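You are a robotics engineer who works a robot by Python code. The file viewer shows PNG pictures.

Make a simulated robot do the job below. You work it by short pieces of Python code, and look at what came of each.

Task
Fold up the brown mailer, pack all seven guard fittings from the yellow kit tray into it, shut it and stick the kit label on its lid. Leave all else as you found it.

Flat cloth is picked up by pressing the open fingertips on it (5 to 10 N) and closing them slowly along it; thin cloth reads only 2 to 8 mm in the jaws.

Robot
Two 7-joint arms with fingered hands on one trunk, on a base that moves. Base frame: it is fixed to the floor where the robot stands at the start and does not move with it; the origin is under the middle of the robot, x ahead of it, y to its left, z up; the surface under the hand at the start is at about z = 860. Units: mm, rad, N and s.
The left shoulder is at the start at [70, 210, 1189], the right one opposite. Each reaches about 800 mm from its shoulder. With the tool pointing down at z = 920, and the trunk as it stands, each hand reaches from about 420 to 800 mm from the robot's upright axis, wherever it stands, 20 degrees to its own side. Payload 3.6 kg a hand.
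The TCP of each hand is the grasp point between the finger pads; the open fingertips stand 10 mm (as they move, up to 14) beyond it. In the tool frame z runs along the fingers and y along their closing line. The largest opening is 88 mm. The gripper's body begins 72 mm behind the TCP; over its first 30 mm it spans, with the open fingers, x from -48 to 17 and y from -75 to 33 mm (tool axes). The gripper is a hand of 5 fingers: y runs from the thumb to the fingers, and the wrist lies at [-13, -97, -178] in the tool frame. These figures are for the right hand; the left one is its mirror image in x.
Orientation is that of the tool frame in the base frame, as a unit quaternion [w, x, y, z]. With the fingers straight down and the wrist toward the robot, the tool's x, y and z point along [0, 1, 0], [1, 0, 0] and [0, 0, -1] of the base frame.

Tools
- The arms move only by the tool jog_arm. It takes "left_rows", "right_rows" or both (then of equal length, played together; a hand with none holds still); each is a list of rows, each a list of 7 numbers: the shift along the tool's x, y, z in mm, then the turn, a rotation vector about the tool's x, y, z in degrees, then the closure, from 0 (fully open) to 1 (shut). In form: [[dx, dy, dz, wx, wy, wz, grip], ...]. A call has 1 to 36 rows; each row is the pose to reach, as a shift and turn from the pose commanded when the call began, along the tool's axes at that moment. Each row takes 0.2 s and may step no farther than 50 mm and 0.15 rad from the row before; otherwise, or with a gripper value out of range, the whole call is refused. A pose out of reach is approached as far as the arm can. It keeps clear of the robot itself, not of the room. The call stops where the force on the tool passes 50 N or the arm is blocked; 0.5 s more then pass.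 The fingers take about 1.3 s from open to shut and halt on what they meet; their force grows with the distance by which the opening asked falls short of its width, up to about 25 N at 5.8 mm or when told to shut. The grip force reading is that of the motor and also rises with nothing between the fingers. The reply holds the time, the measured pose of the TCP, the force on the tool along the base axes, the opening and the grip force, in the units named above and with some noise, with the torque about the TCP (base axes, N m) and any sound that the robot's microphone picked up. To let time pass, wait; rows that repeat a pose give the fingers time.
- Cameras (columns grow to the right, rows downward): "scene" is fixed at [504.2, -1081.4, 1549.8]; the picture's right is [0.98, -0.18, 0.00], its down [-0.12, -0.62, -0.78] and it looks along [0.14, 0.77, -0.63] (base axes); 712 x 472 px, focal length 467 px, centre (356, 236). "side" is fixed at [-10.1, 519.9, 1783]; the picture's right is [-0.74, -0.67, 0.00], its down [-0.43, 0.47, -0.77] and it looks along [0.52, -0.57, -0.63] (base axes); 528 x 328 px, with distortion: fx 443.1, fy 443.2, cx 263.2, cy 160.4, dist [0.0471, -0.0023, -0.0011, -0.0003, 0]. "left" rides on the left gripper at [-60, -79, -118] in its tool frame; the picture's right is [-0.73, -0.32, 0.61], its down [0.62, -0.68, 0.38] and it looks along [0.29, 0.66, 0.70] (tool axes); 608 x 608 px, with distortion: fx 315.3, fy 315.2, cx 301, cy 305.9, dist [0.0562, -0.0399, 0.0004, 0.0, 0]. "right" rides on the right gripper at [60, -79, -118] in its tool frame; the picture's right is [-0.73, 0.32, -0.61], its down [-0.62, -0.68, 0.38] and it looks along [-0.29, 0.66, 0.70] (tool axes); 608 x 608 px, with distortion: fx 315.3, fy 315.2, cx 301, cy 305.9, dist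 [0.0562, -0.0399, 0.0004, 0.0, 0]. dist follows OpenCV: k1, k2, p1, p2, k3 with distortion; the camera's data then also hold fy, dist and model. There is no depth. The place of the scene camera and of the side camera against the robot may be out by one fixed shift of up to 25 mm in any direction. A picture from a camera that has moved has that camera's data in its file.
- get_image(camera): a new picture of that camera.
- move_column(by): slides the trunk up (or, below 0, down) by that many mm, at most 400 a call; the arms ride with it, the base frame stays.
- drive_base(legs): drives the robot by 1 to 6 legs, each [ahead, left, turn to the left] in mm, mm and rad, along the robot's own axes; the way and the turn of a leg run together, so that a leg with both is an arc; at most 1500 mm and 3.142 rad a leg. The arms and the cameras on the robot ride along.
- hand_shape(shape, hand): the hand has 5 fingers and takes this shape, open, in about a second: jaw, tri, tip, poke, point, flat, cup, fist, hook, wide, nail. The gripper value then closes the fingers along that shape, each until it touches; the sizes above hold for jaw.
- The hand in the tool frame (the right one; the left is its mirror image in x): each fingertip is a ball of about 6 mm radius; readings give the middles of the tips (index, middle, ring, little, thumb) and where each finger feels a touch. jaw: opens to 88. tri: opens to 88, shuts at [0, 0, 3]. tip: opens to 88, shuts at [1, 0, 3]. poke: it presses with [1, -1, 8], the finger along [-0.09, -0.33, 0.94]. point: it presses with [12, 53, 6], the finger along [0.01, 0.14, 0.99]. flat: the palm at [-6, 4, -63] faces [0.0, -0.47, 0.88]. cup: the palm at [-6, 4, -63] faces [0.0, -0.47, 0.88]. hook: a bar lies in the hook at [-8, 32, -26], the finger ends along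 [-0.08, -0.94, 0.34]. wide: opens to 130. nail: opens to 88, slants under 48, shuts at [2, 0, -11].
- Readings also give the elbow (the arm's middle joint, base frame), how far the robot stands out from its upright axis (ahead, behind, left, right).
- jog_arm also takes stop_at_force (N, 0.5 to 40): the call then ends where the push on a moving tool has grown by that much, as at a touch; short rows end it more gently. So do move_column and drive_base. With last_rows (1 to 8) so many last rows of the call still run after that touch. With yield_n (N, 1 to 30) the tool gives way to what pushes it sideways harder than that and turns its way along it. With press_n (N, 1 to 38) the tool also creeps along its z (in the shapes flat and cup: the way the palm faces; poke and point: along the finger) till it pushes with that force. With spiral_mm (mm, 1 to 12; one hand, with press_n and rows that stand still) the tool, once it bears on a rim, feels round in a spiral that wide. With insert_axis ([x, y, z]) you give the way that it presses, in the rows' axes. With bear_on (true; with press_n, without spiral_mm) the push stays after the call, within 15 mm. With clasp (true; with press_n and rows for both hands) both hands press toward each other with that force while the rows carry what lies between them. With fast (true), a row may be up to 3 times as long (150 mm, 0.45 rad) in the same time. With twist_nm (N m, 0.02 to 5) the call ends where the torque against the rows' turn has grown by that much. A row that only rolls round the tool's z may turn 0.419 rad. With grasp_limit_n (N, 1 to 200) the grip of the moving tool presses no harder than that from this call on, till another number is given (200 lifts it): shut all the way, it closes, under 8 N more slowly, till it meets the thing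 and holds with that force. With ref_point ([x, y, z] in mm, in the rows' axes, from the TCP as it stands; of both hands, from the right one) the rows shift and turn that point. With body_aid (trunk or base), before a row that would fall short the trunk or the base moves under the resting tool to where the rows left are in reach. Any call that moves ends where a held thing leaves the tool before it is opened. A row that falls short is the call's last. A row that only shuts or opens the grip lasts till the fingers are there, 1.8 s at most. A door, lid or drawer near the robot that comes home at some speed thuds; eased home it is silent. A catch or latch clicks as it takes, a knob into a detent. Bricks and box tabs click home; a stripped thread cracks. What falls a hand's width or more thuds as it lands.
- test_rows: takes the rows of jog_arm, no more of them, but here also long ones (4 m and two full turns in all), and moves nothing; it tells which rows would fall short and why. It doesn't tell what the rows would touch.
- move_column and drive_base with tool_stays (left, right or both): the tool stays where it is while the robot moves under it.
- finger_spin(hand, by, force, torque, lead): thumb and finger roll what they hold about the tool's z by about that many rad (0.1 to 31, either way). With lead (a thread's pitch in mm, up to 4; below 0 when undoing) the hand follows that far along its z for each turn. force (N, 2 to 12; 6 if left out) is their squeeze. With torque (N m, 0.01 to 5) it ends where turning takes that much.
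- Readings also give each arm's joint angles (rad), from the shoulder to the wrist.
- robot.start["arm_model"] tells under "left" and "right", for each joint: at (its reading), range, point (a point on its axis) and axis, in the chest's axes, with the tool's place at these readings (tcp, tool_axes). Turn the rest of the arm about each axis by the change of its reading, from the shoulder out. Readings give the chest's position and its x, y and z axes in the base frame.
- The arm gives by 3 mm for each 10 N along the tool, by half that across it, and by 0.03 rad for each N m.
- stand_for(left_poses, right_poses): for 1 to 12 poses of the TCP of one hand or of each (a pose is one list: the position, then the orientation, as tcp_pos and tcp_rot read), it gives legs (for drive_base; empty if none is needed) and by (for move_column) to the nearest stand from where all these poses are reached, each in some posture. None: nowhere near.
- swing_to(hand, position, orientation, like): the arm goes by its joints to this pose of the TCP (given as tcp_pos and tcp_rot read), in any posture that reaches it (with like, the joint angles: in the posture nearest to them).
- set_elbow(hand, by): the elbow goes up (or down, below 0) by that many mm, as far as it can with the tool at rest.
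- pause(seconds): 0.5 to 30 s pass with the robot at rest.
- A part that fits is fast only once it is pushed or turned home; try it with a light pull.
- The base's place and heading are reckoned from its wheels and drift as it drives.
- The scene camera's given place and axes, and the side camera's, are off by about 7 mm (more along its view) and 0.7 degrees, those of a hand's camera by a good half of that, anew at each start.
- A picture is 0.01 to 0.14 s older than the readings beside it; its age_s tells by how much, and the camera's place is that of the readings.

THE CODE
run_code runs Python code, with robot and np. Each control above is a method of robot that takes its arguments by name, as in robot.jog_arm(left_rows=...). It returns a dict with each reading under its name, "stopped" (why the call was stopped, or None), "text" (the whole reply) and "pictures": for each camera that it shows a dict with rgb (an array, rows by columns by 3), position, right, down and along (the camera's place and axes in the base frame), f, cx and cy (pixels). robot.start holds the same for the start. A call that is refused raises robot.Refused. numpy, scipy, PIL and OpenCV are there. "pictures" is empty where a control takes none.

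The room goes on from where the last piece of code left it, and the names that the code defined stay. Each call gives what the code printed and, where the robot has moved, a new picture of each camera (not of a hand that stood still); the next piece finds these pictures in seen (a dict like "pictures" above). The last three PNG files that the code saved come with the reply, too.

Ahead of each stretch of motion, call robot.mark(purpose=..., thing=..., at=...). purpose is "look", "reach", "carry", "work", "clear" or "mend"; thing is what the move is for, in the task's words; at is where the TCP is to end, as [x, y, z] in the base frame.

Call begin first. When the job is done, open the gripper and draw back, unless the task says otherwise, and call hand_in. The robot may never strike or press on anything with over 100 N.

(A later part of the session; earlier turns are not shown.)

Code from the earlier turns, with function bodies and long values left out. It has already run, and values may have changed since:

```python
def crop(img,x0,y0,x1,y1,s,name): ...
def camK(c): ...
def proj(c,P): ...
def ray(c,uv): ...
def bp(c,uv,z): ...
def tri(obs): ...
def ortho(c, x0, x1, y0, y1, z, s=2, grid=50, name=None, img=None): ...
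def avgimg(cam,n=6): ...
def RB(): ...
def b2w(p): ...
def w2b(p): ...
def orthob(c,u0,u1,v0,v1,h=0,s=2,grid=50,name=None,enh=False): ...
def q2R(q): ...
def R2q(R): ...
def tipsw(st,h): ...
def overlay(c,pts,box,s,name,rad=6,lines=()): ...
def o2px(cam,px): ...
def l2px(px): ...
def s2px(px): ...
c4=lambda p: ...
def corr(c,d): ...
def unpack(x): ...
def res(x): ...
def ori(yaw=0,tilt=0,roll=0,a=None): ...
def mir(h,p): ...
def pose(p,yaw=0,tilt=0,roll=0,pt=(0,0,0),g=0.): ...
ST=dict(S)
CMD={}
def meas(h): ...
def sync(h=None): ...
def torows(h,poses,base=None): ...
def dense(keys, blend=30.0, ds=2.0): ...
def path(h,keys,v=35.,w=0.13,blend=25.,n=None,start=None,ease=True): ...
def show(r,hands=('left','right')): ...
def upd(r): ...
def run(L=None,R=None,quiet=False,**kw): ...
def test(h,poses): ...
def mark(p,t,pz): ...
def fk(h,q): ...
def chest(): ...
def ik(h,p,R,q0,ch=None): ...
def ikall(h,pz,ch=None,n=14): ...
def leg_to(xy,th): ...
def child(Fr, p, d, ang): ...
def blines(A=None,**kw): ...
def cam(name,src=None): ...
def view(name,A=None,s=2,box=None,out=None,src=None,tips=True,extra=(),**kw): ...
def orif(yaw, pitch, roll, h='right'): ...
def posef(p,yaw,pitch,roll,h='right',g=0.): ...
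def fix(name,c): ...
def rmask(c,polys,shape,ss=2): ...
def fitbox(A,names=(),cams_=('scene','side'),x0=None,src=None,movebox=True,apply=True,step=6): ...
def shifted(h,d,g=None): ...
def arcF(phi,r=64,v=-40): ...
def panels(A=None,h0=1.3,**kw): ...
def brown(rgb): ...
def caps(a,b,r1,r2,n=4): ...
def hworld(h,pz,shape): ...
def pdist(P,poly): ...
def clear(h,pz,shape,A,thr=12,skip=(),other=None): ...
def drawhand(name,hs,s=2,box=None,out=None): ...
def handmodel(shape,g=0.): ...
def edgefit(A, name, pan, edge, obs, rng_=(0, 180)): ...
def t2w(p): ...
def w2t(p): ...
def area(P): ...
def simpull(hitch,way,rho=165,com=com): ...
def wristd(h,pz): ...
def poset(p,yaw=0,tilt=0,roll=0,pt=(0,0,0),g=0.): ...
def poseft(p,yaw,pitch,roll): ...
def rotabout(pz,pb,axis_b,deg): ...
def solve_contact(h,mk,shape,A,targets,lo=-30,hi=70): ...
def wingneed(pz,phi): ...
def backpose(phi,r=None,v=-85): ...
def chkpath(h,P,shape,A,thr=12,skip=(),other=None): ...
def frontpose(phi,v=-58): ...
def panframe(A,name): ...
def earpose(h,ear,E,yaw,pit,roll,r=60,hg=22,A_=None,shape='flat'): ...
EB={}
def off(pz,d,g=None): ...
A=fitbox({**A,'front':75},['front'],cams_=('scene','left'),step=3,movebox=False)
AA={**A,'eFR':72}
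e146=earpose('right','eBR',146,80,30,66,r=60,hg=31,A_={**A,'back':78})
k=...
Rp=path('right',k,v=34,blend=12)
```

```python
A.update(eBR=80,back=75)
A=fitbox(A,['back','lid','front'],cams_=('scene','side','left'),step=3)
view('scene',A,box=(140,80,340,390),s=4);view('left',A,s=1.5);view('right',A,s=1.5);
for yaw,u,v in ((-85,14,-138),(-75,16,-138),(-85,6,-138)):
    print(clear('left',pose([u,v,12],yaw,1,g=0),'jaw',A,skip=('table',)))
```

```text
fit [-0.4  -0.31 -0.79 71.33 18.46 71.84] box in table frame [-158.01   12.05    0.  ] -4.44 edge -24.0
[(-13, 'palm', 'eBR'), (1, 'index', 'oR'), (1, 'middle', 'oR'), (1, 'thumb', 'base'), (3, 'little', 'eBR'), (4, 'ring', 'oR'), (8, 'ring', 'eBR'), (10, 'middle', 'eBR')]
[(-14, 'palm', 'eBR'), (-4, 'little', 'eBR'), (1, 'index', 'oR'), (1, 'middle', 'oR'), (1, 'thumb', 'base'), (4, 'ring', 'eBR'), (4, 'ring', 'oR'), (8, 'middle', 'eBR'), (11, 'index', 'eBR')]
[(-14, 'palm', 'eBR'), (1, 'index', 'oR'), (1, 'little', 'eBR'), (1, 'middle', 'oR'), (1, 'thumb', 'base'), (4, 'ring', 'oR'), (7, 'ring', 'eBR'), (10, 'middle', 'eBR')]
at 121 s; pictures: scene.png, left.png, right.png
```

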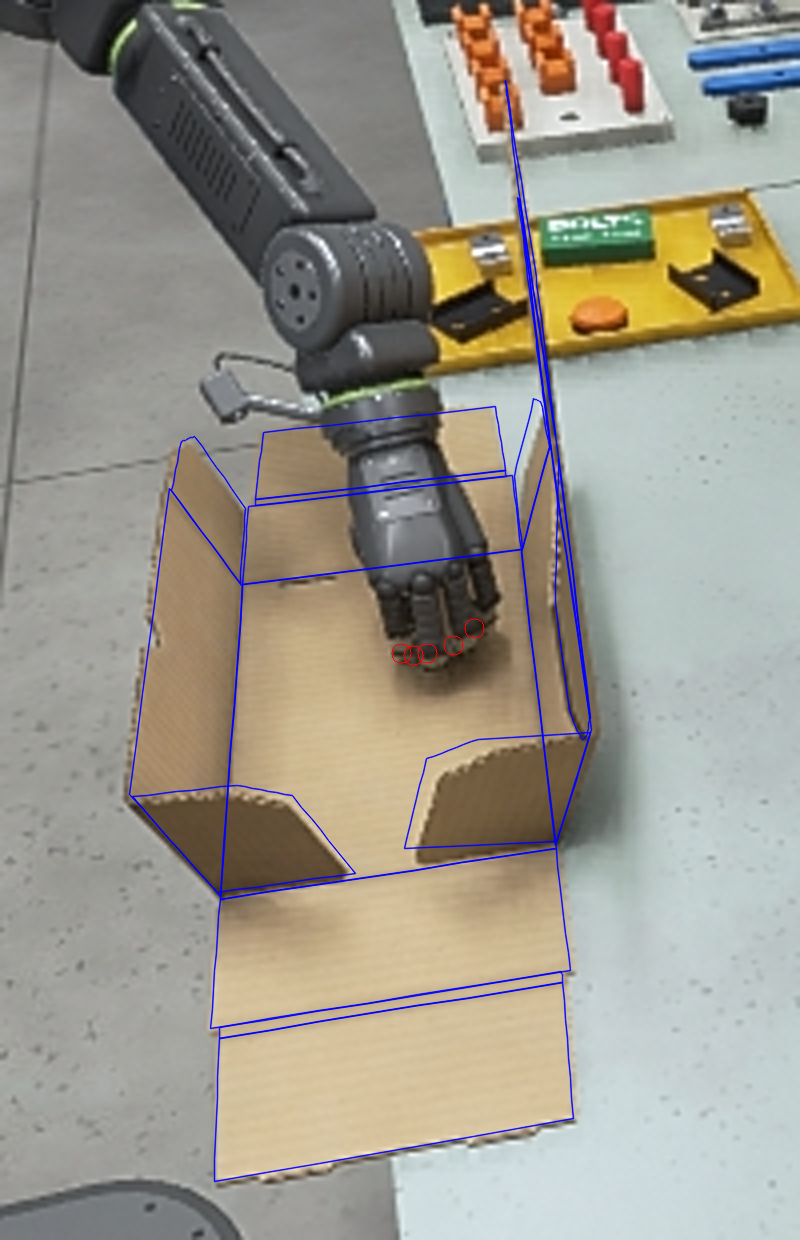

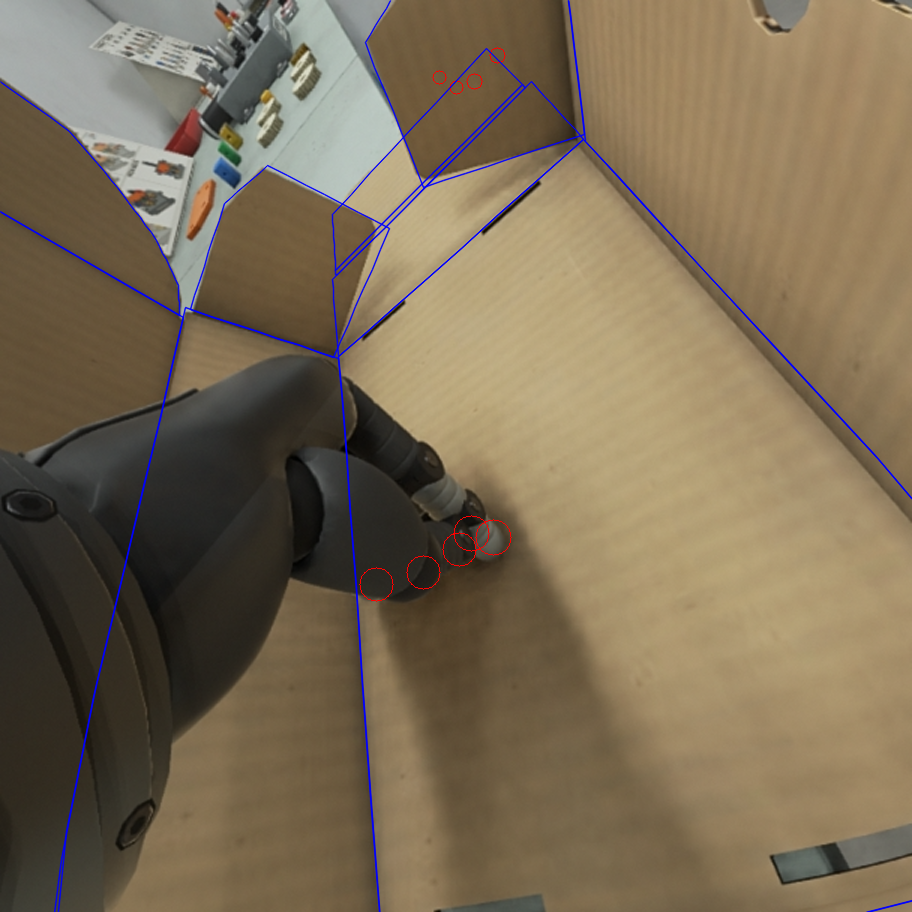

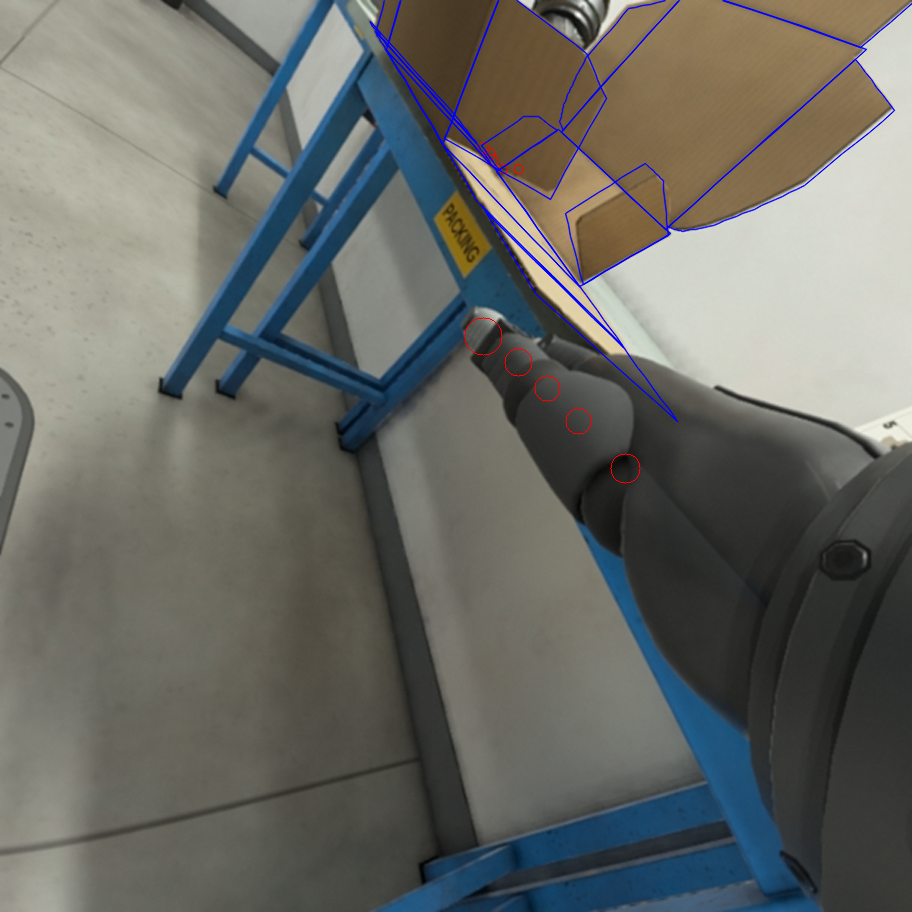

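```python
A.update(eBR=77,eFR=72,back=71,front=71,lid=19)
FINGL=np.array([2,49.5,3.])
for til,u,v in ((-10,10,-184),(-14,10,-184),(-14,4,-186)):
    pz=pose([u,v,9.5],-88,til,pt=FINGL); print(clear('left',pz,'jaw',{**A,'sR':50,'iR':50},skip=('table',)))
st_=pose([8,-184,9.5],-88,-13,pt=FINGL); HL=hworld('left',st_,'jaw')
def innerpose(h,beta,u=-42):
    sv=-1 if h=='right' else 1; s_='R' if h=='right' else 'L'
    AA={**A,'s'+s_:beta/2,'i'+s_:beta/2}; P=panels(AA)['i'+s_]
    e=(P[1]+P[2]-P[0]-P[3]); e/=np.linalg.norm(e); n=np.array([0,sv*e[2],-sv*e[1]]); p=(P[0]+P[3])/2+60*e; p[0]=u
    return solve_contact(h,lambda s:posef(p+s*n,-sv*np.interp(beta,[0,60],[62,70]),np.interp(beta,[0,50,115],[10,10,22]),0,h),'flat',AA,['i'+s_],hi=50)+(AA,)
IP={}
for b in (0,15,30,45,60,75,90,100,108):
    pz,s,d,AA=innerpose('right',b); IP[b]=pz; print(b,round(s),d[1],clear('right',pz,'flat',AA,skip=('iR',),other=HL),clear('left',st_,'jaw',AA,thr=5,skip=('table','oR','eBR')))
```

```text
[(-6, 'palm', 'eBR'), (1, 'index', 'oR'), (1, 'middle', 'oR'), (3, 'ring', 'oR'), (7, 'middle', 'iR'), (9, 'little', 'eBR'), (9, 'ring', 'iR'), (10, 'index', 'iR'), (11, 'ring', 'eBR')]
[(0, 'middle', 'oR'), (0, 'palm', 'eBR'), (1, 'index', 'oR'), (3, 'ring', 'oR'), (4, 'middle', 'iR'), (6, 'ring', 'iR'), (7, 'index', 'iR'), (10, 'little', 'iR')]
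[(0, 'middle', 'oR'), (1, 'index', 'oR'), (2, 'middle', 'iR'), (2, 'palm', 'eBR'), (3, 'ring', 'oR'), (4, 'ring', 'iR'), (5, 'index', 'iR'), (8, 'little', 'iR'), (10, 'palm', 'iR')]
0 16 index [] []
15 11 index [] []
30 11 index [] []
45 10 index [] []
60 9 index [] []
75 9 index [] []
90 8 index [] []
100 8 middle [] []
108 8 middle [] [(-1, 'middle', 'iR'), (0, 'ring', 'iR'), (1, 'index', 'iR'), (2, 'little', 'iR'), (2, 'palm', 'iR')]
at 121 s; pictures: none, as the robot has not moved
```

```python
def unpress(h,N): CMD[h]=(meas(h)[0]+meas(h)[1]@[0,0,0.45*N],meas(h)[1])
unpress('left',26); sync('right')
stp=lambda hgt,v=-181:pose([8,v,hgt],-88,-12,pt=FINGL)
kL=[pose([10,25,45],-82,0,g=.85),pose([4,-55,112],-86,-6,g=.3),stp(112,-185),stp(60,-183),stp(15)]
Lp=path('left',kL,v=40,blend=14); chkpath('left',Lp,'jaw',A,thr=6,skip=('base','table'))
Rp=path('right',[off(IP[0],[0,0,-8])],n=5); Rp=[(CMD['right'][0],CMD['right'][1],0.)]*(len(Lp)-len(Rp))+Rp
t=test('left',Lp)
if 'every row' in t['text']:
    mark('reach','brown mailer right side wall',Lp[-1])
    r=run(L=Lp,R=Rp)
    r=run(L=[stp(12)]*4,press_n=14,bear_on=True); print(w2b(tipsw(ST,'left')))
```

```text
left 9 [(-2, 'palm', 'eBR'), (6, 'middle', 'oR')]
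every row is in reach
left fingertips at the last pose, as now bent (base frame): [[388.0, -431.0, 888.0], [402.0, -435.0, 887.0], [417.0, -435.0, 888.0], [430.0, -437.0, 898.0], [395.0, -437.0, 888.0]]
t 124.3 stopped: None
left tcp [   4.03 -127.1    28.3 ] err [-0.31  6.21  0.07] 0.3 F [-0.1  0.1  0.2] w 80.9 gf 0.0 elb [-77. 191. 325.] q [ 1.22  0.09 -1.82  1.41  1.37 -0.82 -0.26]
right tcp [ -85.37 -339.22  -66.1 ] err [ 1.6   1.6  -0.77] 0.2 F [ 0.19 -0.41  0.3 ] w 0.0 gf 0.0 elb [-320. -524.  304.] q [-0.28  1.17 -0.63  1.56 -0.39  0.54  0.92]
  > left joints allow a turn about the tool's z of: [1.047, -1.745]
  > right joints allow a turn about the tool's z of: [2.618, -3.84]
t 125.6 stopped: None
left tcp [   3.3  -127.87   21.8 ] err [0. 0. 0.] 0.0 F [-3.66 -1.47 14.8 ] w 79.9 gf 0.1 elb [-81. 193. 320.] q [ 1.19  0.09 -1.83  1.4   1.35 -0.79 -0.27]
  > left_mean force: [-1.87, -1.48, 11.95]
  > left_still pressing with: 14
  > left_touch: [-, [7.0, 51.2, 9.5], -, -, -]
  > right_mean force: [0.0, 0.09, -0.22]
  > left joints allow a turn about the tool's z of: [1.047, -1.745]
[[   0.6  -175.37   10.81]
 [  13.69 -174.57    9.49]
 [  27.51 -175.6    11.9 ]
 [  41.18 -176.83   28.63]
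 [   2.27  -78.94   30.51]]
at 126 s; pictures: scene, right, left, side
```

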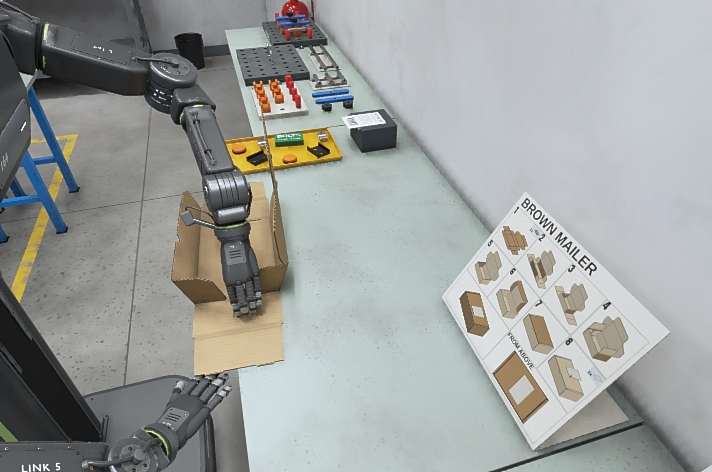

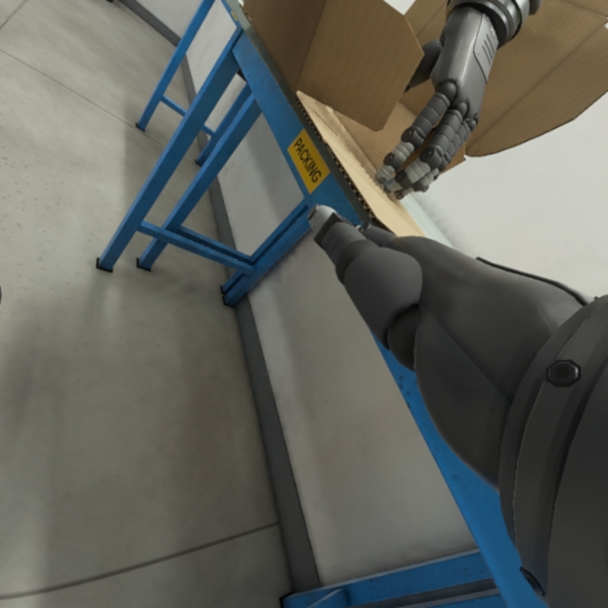

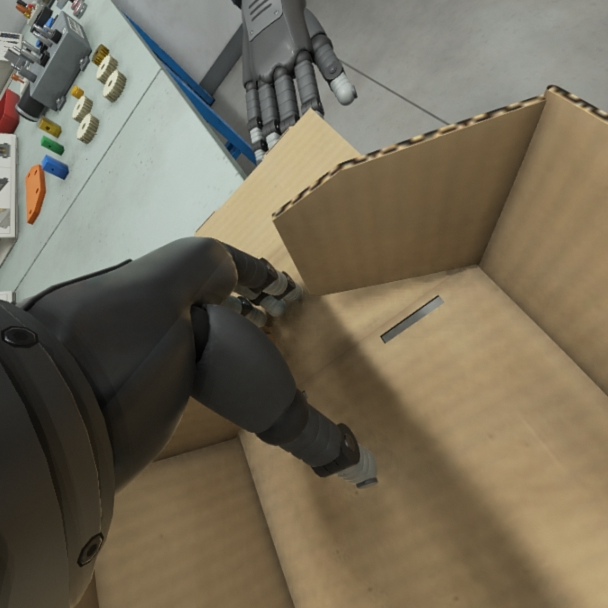

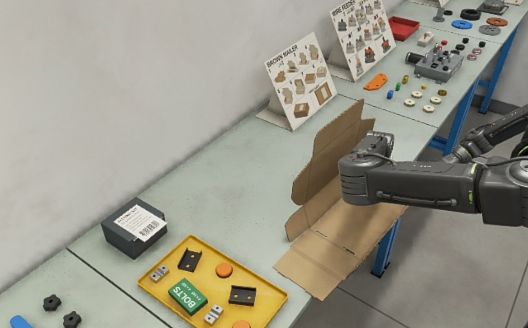

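```python
IP[114]=innerpose('right',114)[0]
Rp=path('right',list(IP.values()),v=13,blend=6)
t=test('right',Rp)
if 'every row' in t['text']:
    mark('work','brown mailer right side wall',Rp[-1])
    r=run(R=Rp); show(r,['left'])
```

```text
every row is in reach
right fingertips at the last pose, as now bent (base frame): [[332.0, -501.0, 928.0], [353.0, -499.0, 925.0], [368.0, -512.0, 928.0], [380.0, -536.0, 937.0], [299.0, -527.0, 944.0]]
t 131.2 stopped: None
right tcp [ -80.08 -270.26   42.1 ] err [-0.31  2.32  2.91] 0.8 F [-1.65 -6.95  3.1 ] w 80.7 gf 0.1 elb [-279. -548.  380.] q [ 0.12  1.45 -0.91  2.11 -1.43  0.35  2.18]
  > left_still pressing with: 14
  > left_touch: [-, [7.3, 52.9, 10.0], -, -, -]
  > right_touch: [-, [-6.2, 95.7, -16.2], -, -, -]
  > right joints allow a turn about the tool's z of: [0.0, -3.665]
t 131.2 stopped: None
left tcp [   3.47 -125.98   22.2 ] err [0.17 1.9  0.4 ] 0.5 F [-1.57  6.46 13.5 ] w 80.9 gf 0.0 elb [-80. 193. 319.] q [ 1.19  0.1  -1.82  1.4   1.35 -0.79 -0.27]
  > left_still pressing with: 14
  > left_touch: [-, [7.3, 52.9, 10.0], -, -, -]
  > right_touch: [-, [-6.2, 95.7, -16.2], -, -, -]
  > right joints allow a turn about the tool's z of: [0.0, -3.665]
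at 132 s; pictures: scene, right, side
```

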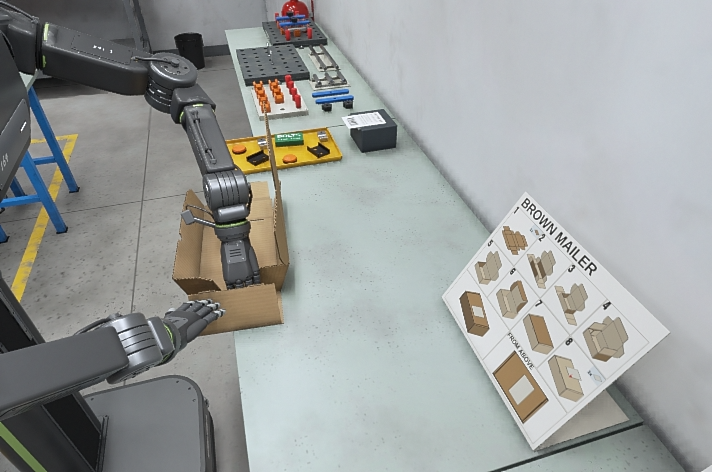

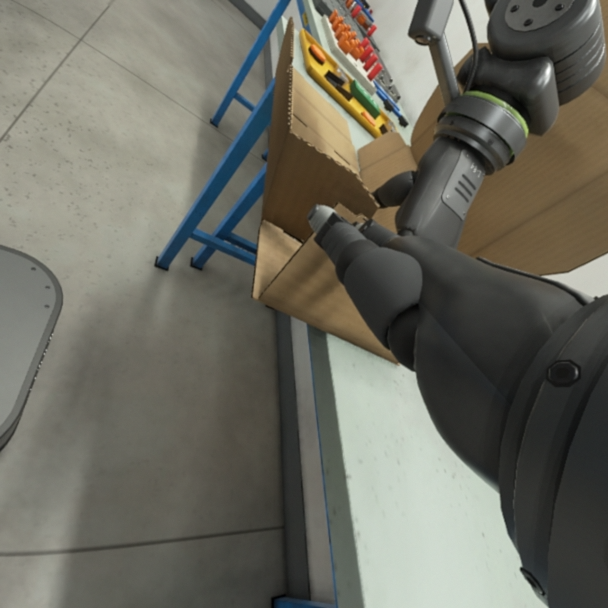

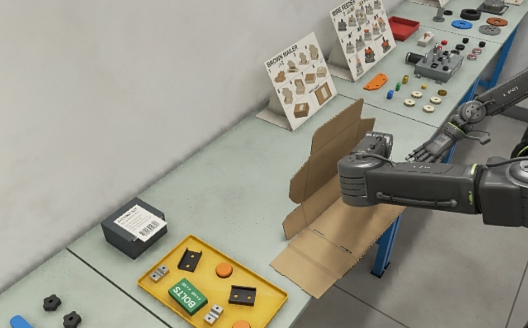

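```python
AA={**A,'sR':55,'iR':55}
view('scene',AA,box=(140,200,340,400),s=5);view('right',AA,s=1.5);
```

```text
at 132 s; pictures: scene.png, right.png
```

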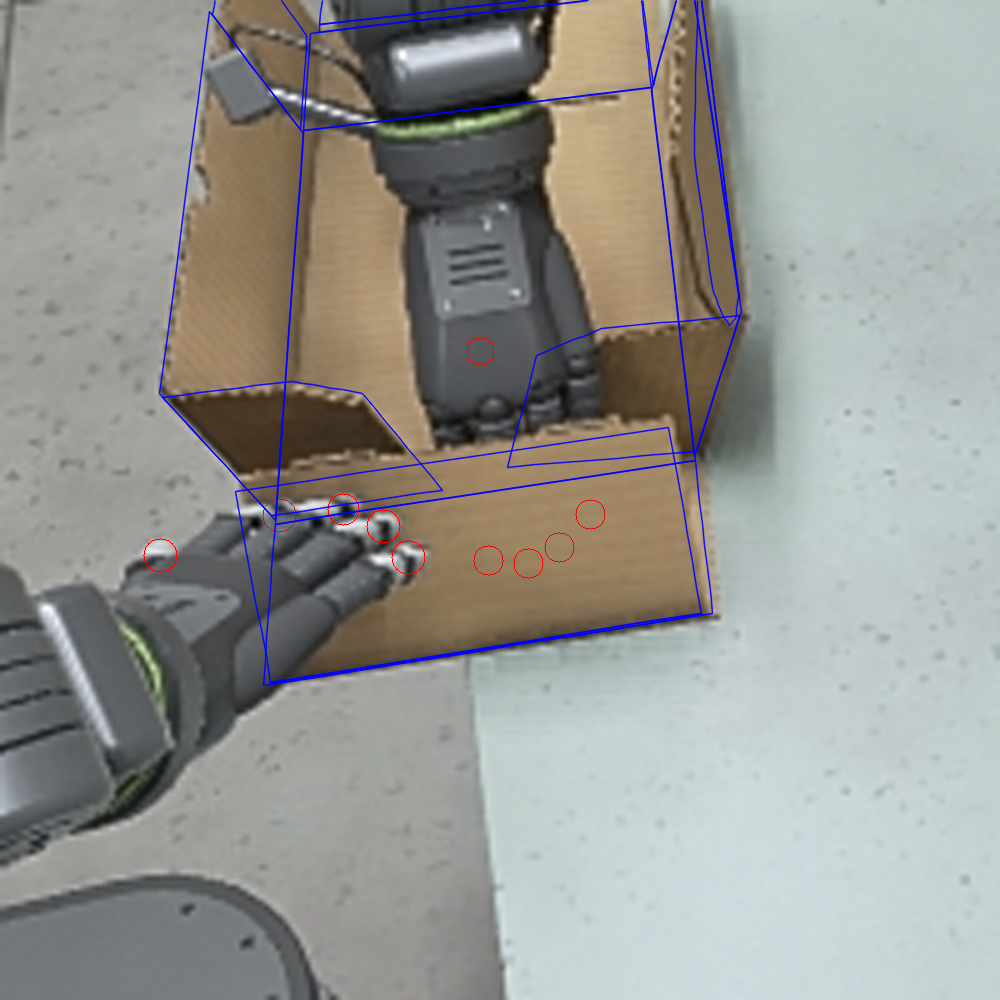

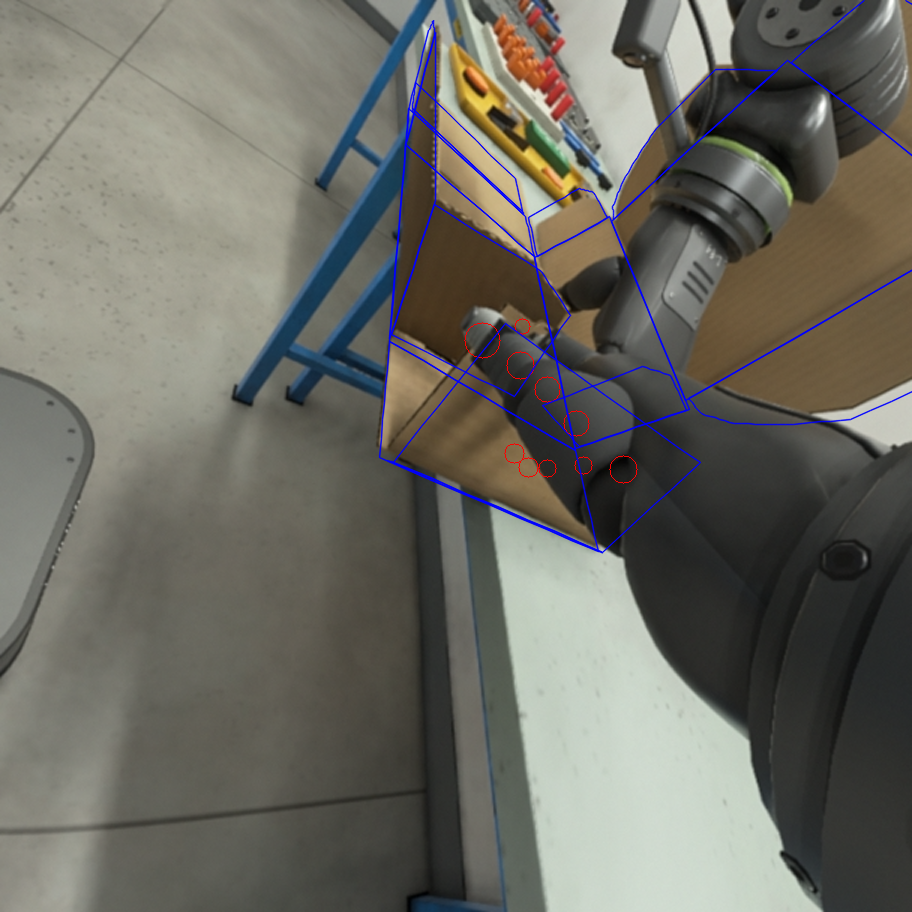

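```python
def outerpose(h,al,beta=50,u=-50):
    sv=-1 if h=='right' else 1; s_='R' if h=='right' else 'L'
    AA={**A,'o'+s_:al,'s'+s_:beta/2,'i'+s_:beta/2}
    if al>45: AA.update({'eF'+s_:max(A.get('eF'+s_,0),al),'eB'+s_:max(A.get('eB'+s_,0),al)})
    a=np.radians(al); e=np.array([0,sv*np.cos(a),np.sin(a)]); n=np.array([0,sv*np.sin(a),-np.cos(a)]); p=np.array([u,sv*127.7,1.3])+64*e
    return solve_contact(h,lambda s:posef(p+s*n,-sv*np.interp(al,[0,60],[62,70]),np.interp(al,[0,50,115],[10,10,22]),0,h),'flat',AA,['o'+s_],hi=50)+(AA,)
OP={}
for al in (0,15,30,45,60,75,88):
    pz,s,d,AA=outerpose('right',al); OP[al]=pz; print(al,round(s),d[1],clear('right',pz,'flat',AA,skip=('oR','sR')))
k=[IP[100],IP[75],IP[45],off(IP[30],[-6,-6,-8]),off(OP[0],[-10,-45,-10]),off(OP[0],[0,0,-9])]
Rp=path('right',k,v=28,blend=10)
mark('reach','brown mailer right side wall',Rp[-1])
r=run(R=Rp)
```

```text
0 16 index [(4, 'index', 'iR'), (5, 'middle', 'iR'), (6, 'ring', 'iR')]
15 11 index [(4, 'index', 'iR'), (6, 'middle', 'iR'), (8, 'ring', 'iR')]
30 11 index [(9, 'index', 'iR'), (12, 'middle', 'iR')]
45 10 index []
60 9 index []
75 9 index [(6, 'middle', 'eFR'), (10, 'index', 'eFR')]
88 8 index [(3, 'index', 'eFR'), (3, 'middle', 'eFR')]
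t 134.7 stopped: None
right tcp [ -94.46 -258.24  -66.2 ] err [ 0.51 -0.72 -0.09] 0.3 F [ 0.2  -0.11 -0.1 ] w 80.7 gf 0.0 elb [-313. -514.  285.] q [-0.16  1.12 -0.82  1.74 -0.47  0.29  1.  ]
  > left_still pressing with: 14
  > left_touch: [-, [6.3, 51.5, 10.7], -, -, -]
  > right joints allow a turn about the tool's z of: [2.443, -4.014]
at 135 s; pictures: scene, right, side
```

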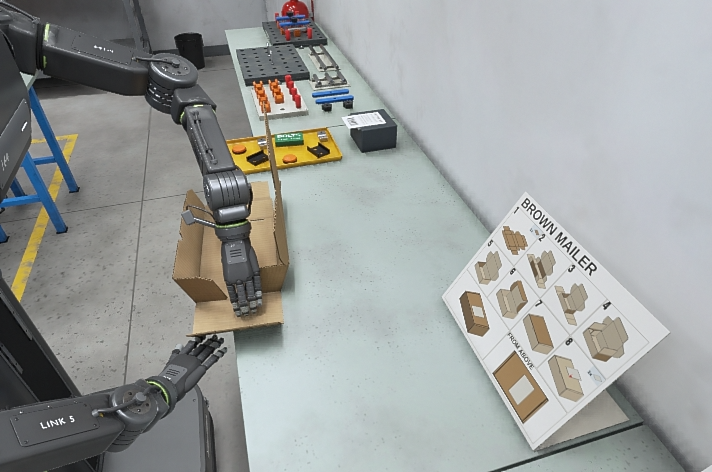

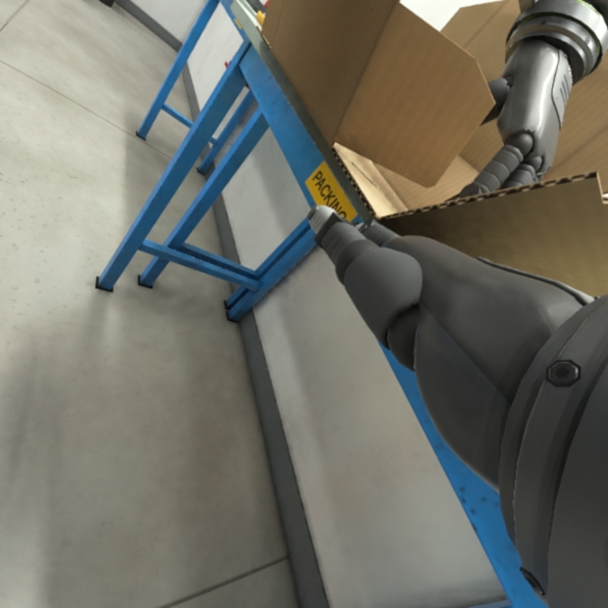

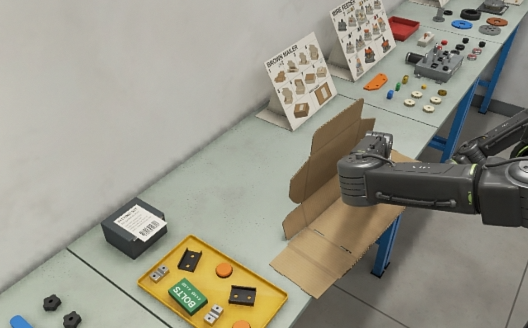

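```python
A=fitbox({**A,'sR':28,'iR':28},['iR'],cams_=('scene','side'),step=4)
view('scene',A,box=(140,200,340,400),s=5)
unpress('left',14)
hold=pose([14,40,14],-82,g=1)
kL=[stp(55,-180),stp(108,-183),pose([4,-55,112],-86,-6,g=.3),pose([10,30,50],-82,0,g=.9),pose([14,40,19],-82,g=1)]
Lp=path('left',kL,v=40,blend=14); chkpath('left',Lp,'jaw',A,thr=6,skip=('base','table'))
```

```text
fit [ 3.38  1.21 -4.29 25.3 ] box in table frame [-154.55   13.      0.  ] -5.51 edge -27.1
left 0 [(1, 'palm', 'eBR'), (3, 'little', 'eBR'), (5, 'ring', 'eBR')]
at 135 s; pictures: scene.png
```

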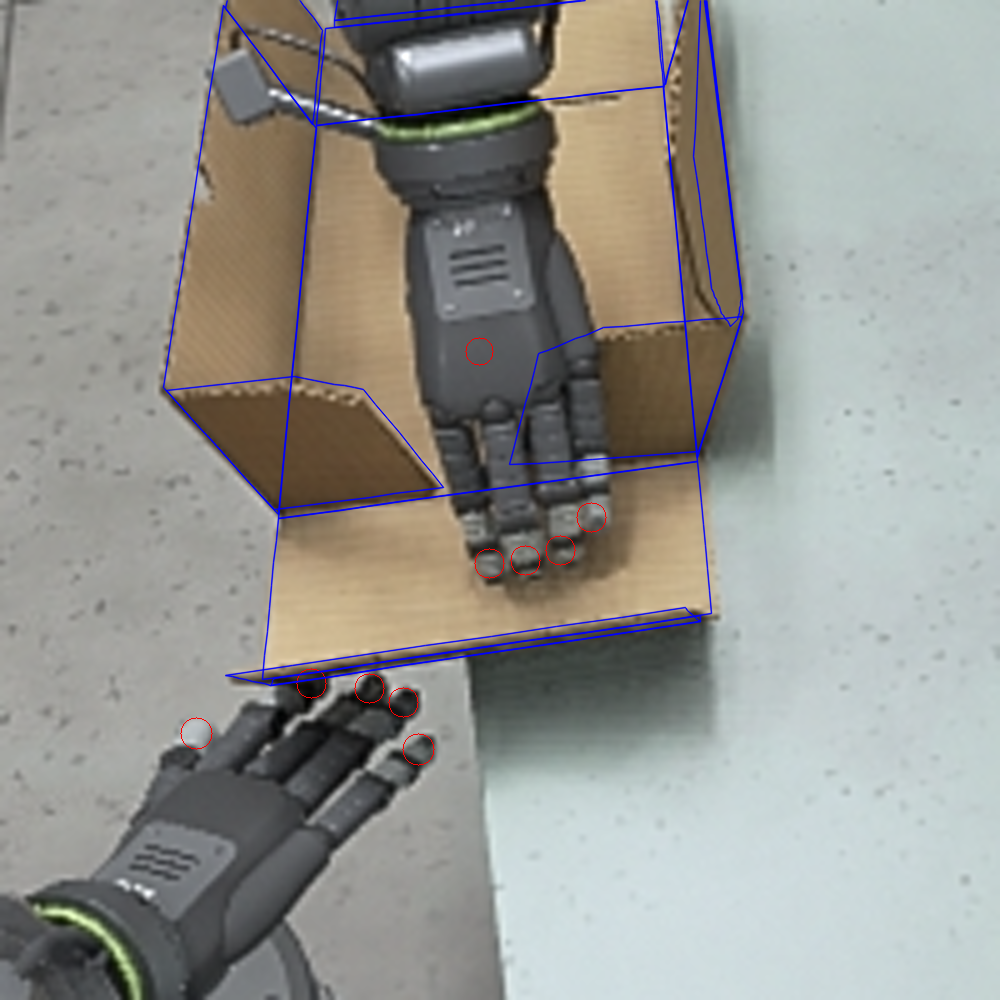

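```python
mark('reach','brown mailer',hold)
r=run(L=Lp)
r=run(L=[hold]*4,press_n=24,bear_on=True)
```

```text
t 138.3 stopped: None
left tcp [13.73 38.26 24.5 ] err [-0.27 -1.74  5.5 ] 1.6 F [-0.3   0.11 -0.5 ] w 0.0 gf 3.7 elb [-149.  345.  318.] q [ 1.12  0.64 -1.71  1.65  1.55 -0.67 -0.67]
  > left joints allow a turn about the tool's z of: [2.443, -1.571]
t 139.4 stopped: None
left tcp [14.5  36.55 10.7 ] err [0. 0. 0.] 0.0 F [-0.01 -0.4  23.3 ] w 0.0 gf 25.2 elb [-153.  341.  312.] q [ 1.08  0.62 -1.71  1.6   1.56 -0.65 -0.71]
  > left_mean force: [-0.19, 0.0, 11.12]
  > left_still pressing with: 24
  > right_mean force: [-0.01, -0.12, -0.09]
  > left joints allow a turn about the tool's z of: [2.443, -1.571]
at 139 s; pictures: scene, left, side
```

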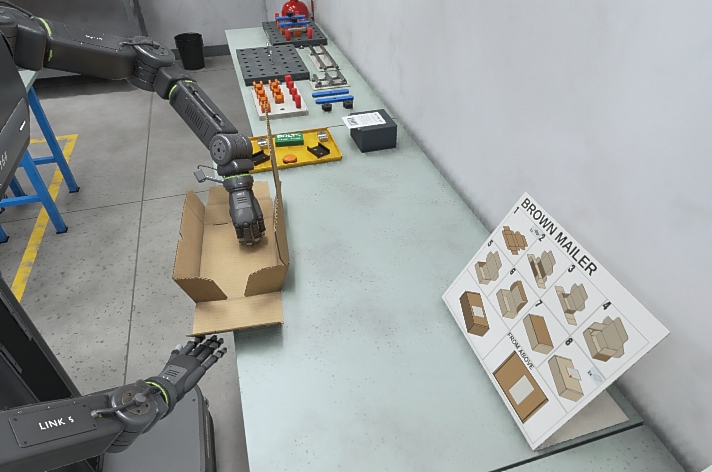

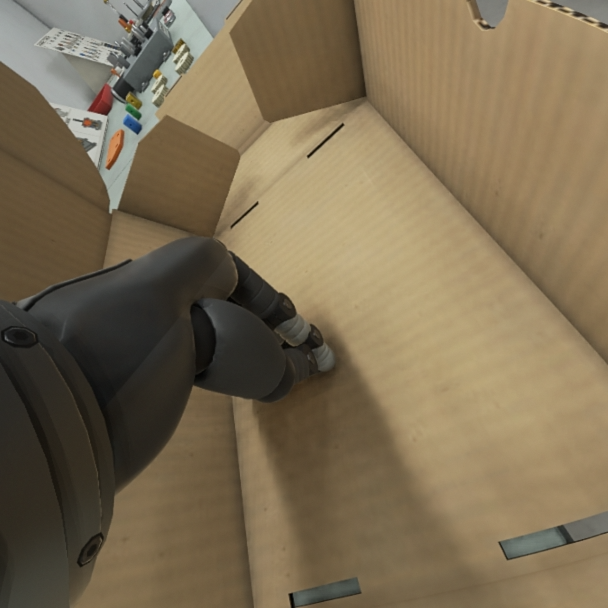

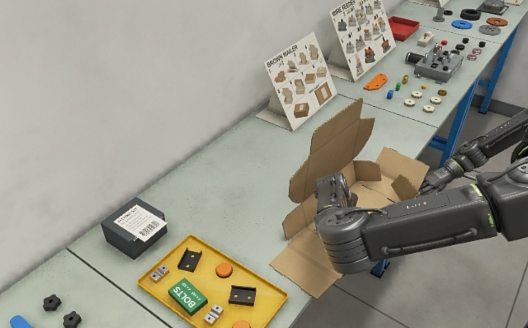

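```python
A=fitbox(A,['back','front'],cams_=('scene','side','left'),step=2)
view('scene',A,box=(140,150,340,400),s=5);view('left',A,s=1.5)
OP={}
for al in (0,15,30,45,60,75,86):
    pz,s,d,AA=outerpose('right',al,u=-46); OP[al]=pz
test('right',list(OP.values()));
```

```text
fit [ 2.36 -0.48 -1.95 72.98 71.94] box in table frame [-152.25   12.29    0.  ] -6.0 edge -29.3
every row is in reach
right fingertips at the last pose, as now bent (base frame): [[328.0, -445.0, 928.0], [348.0, -445.0, 921.0], [363.0, -456.0, 927.0], [375.0, -481.0, 934.0], [293.0, -471.0, 939.0]]
at 139 s; pictures: scene, side, scene.png, left.png
```

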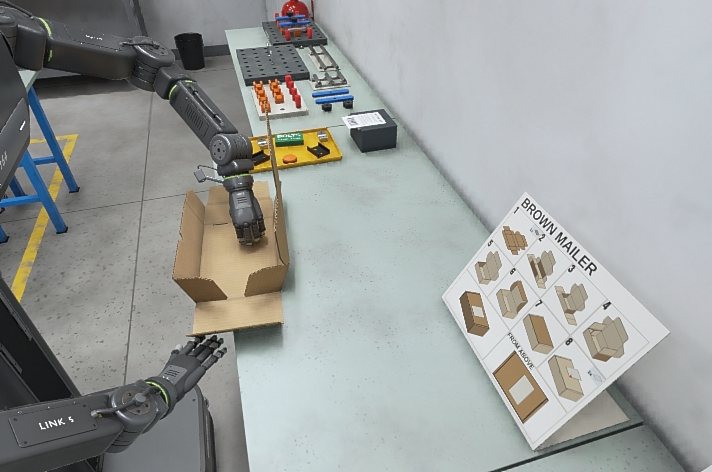

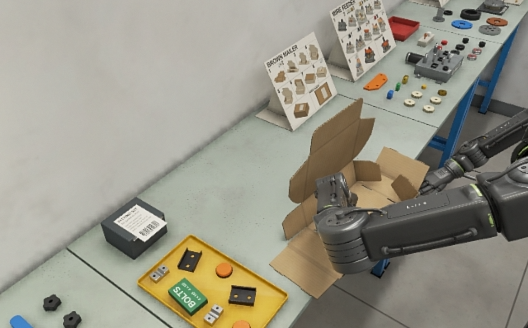

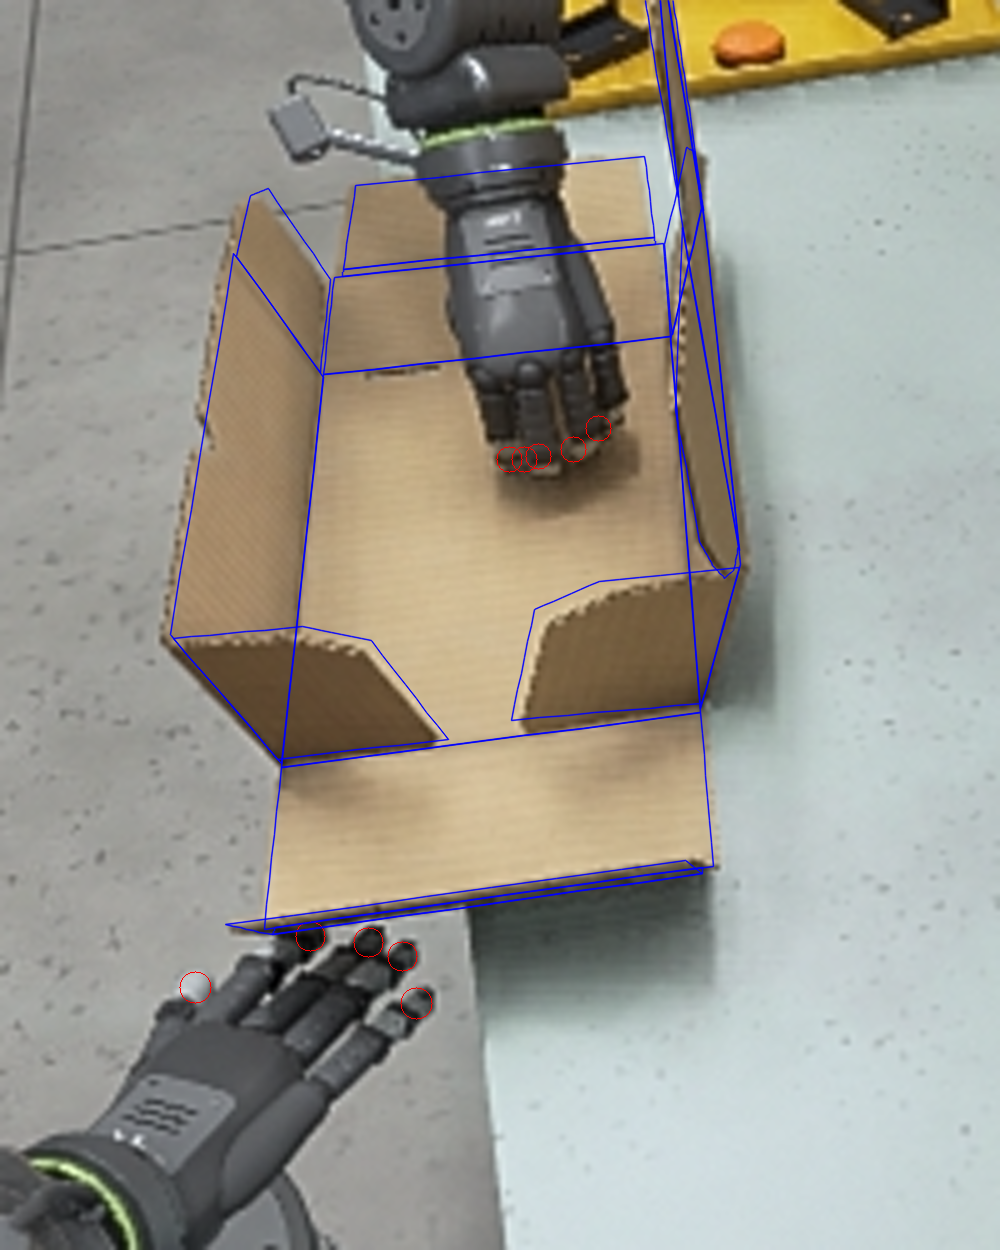

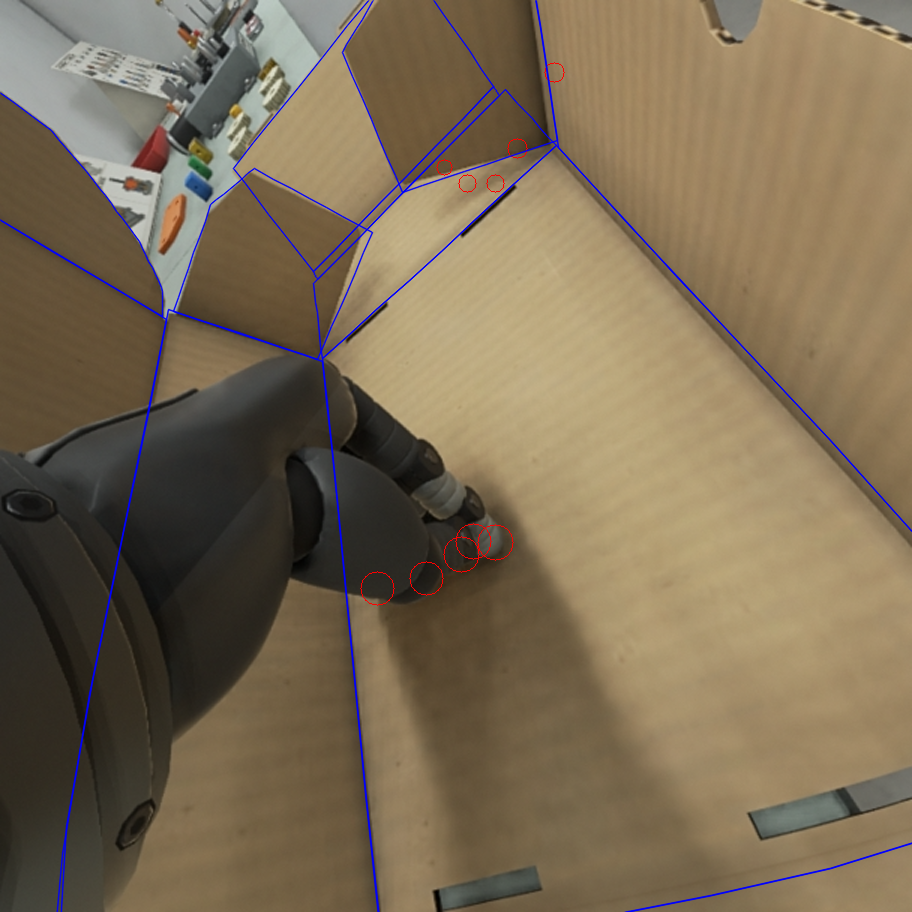

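```python
sync('right')
OP[90]=outerpose('right',90,u=-46)[0]
Rp=path('right',list(OP.values()),v=13,blend=6)
mark('work','brown mailer right side wall',Rp[-1])
r=run(R=Rp); show(r,['left'])
```

```text
t 142.9 stopped: None
right tcp [ -82.66 -211.25   34.3 ] err [0.35 0.6  1.03] 0.4 F [-0.53 -3.4  -1.  ] w 80.7 gf 0.1 elb [-316. -526.  287.] q [-0.28  1.09 -0.41  2.16 -1.87  0.58  2.45]
  > left_still pressing with: 24
  > right_touch: [[13.6, 88.3, -22.5], [-5.4, 95.1, -15.7], -, -, -]
  > right joints allow a turn about the tool's z of: [1.047, -3.84]
t 142.9 stopped: None
left tcp [11.93 37.13 10.6 ] err [ 0.1 -0.  -0.1] 0.1 F [-0.69  0.71 25.2 ] w 0.0 gf 24.9 elb [-159.  340.  312.] q [ 1.08  0.62 -1.71  1.6   1.56 -0.65 -0.71]
  > left_still pressing with: 24
  > right_touch: [[13.6, 88.3, -22.5], [-5.4, 95.1, -15.7], -, -, -]
  > right joints allow a turn about the tool's z of: [1.047, -3.84]
at 143 s; pictures: scene, right, side
```

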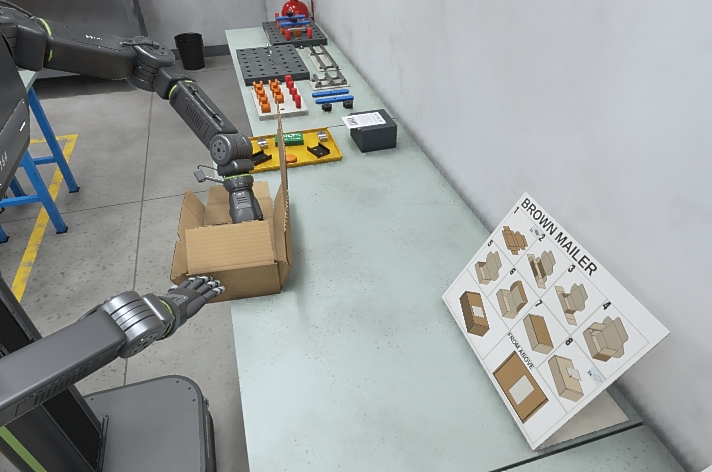

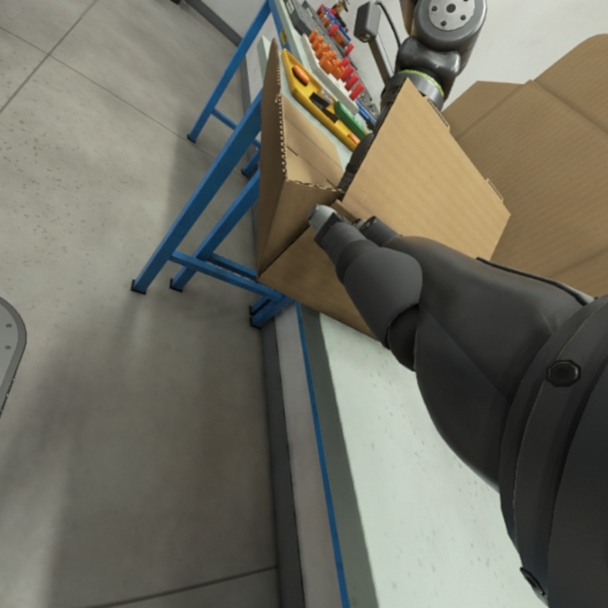

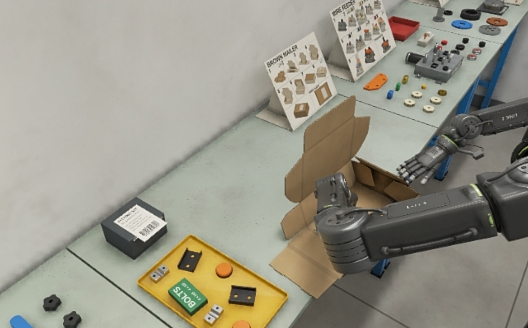

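```python
AA={**A,'oR':88,'eFR':89,'eBR':89}
AA=fitbox(AA,['back','front','oR','iR'],cams_=('scene','side','left'),step=3,movebox=False)
view('scene',AA,box=(140,150,340,400),s=5);view('left',AA,s=1.5);view('right',AA,s=1.5);
```

```text
fit [68.34 68.29 94.82 13.67] box in table frame [-152.25   12.29    0.  ] -6.0 edge -29.3
at 143 s; pictures: scene.png, left.png, right.png
```

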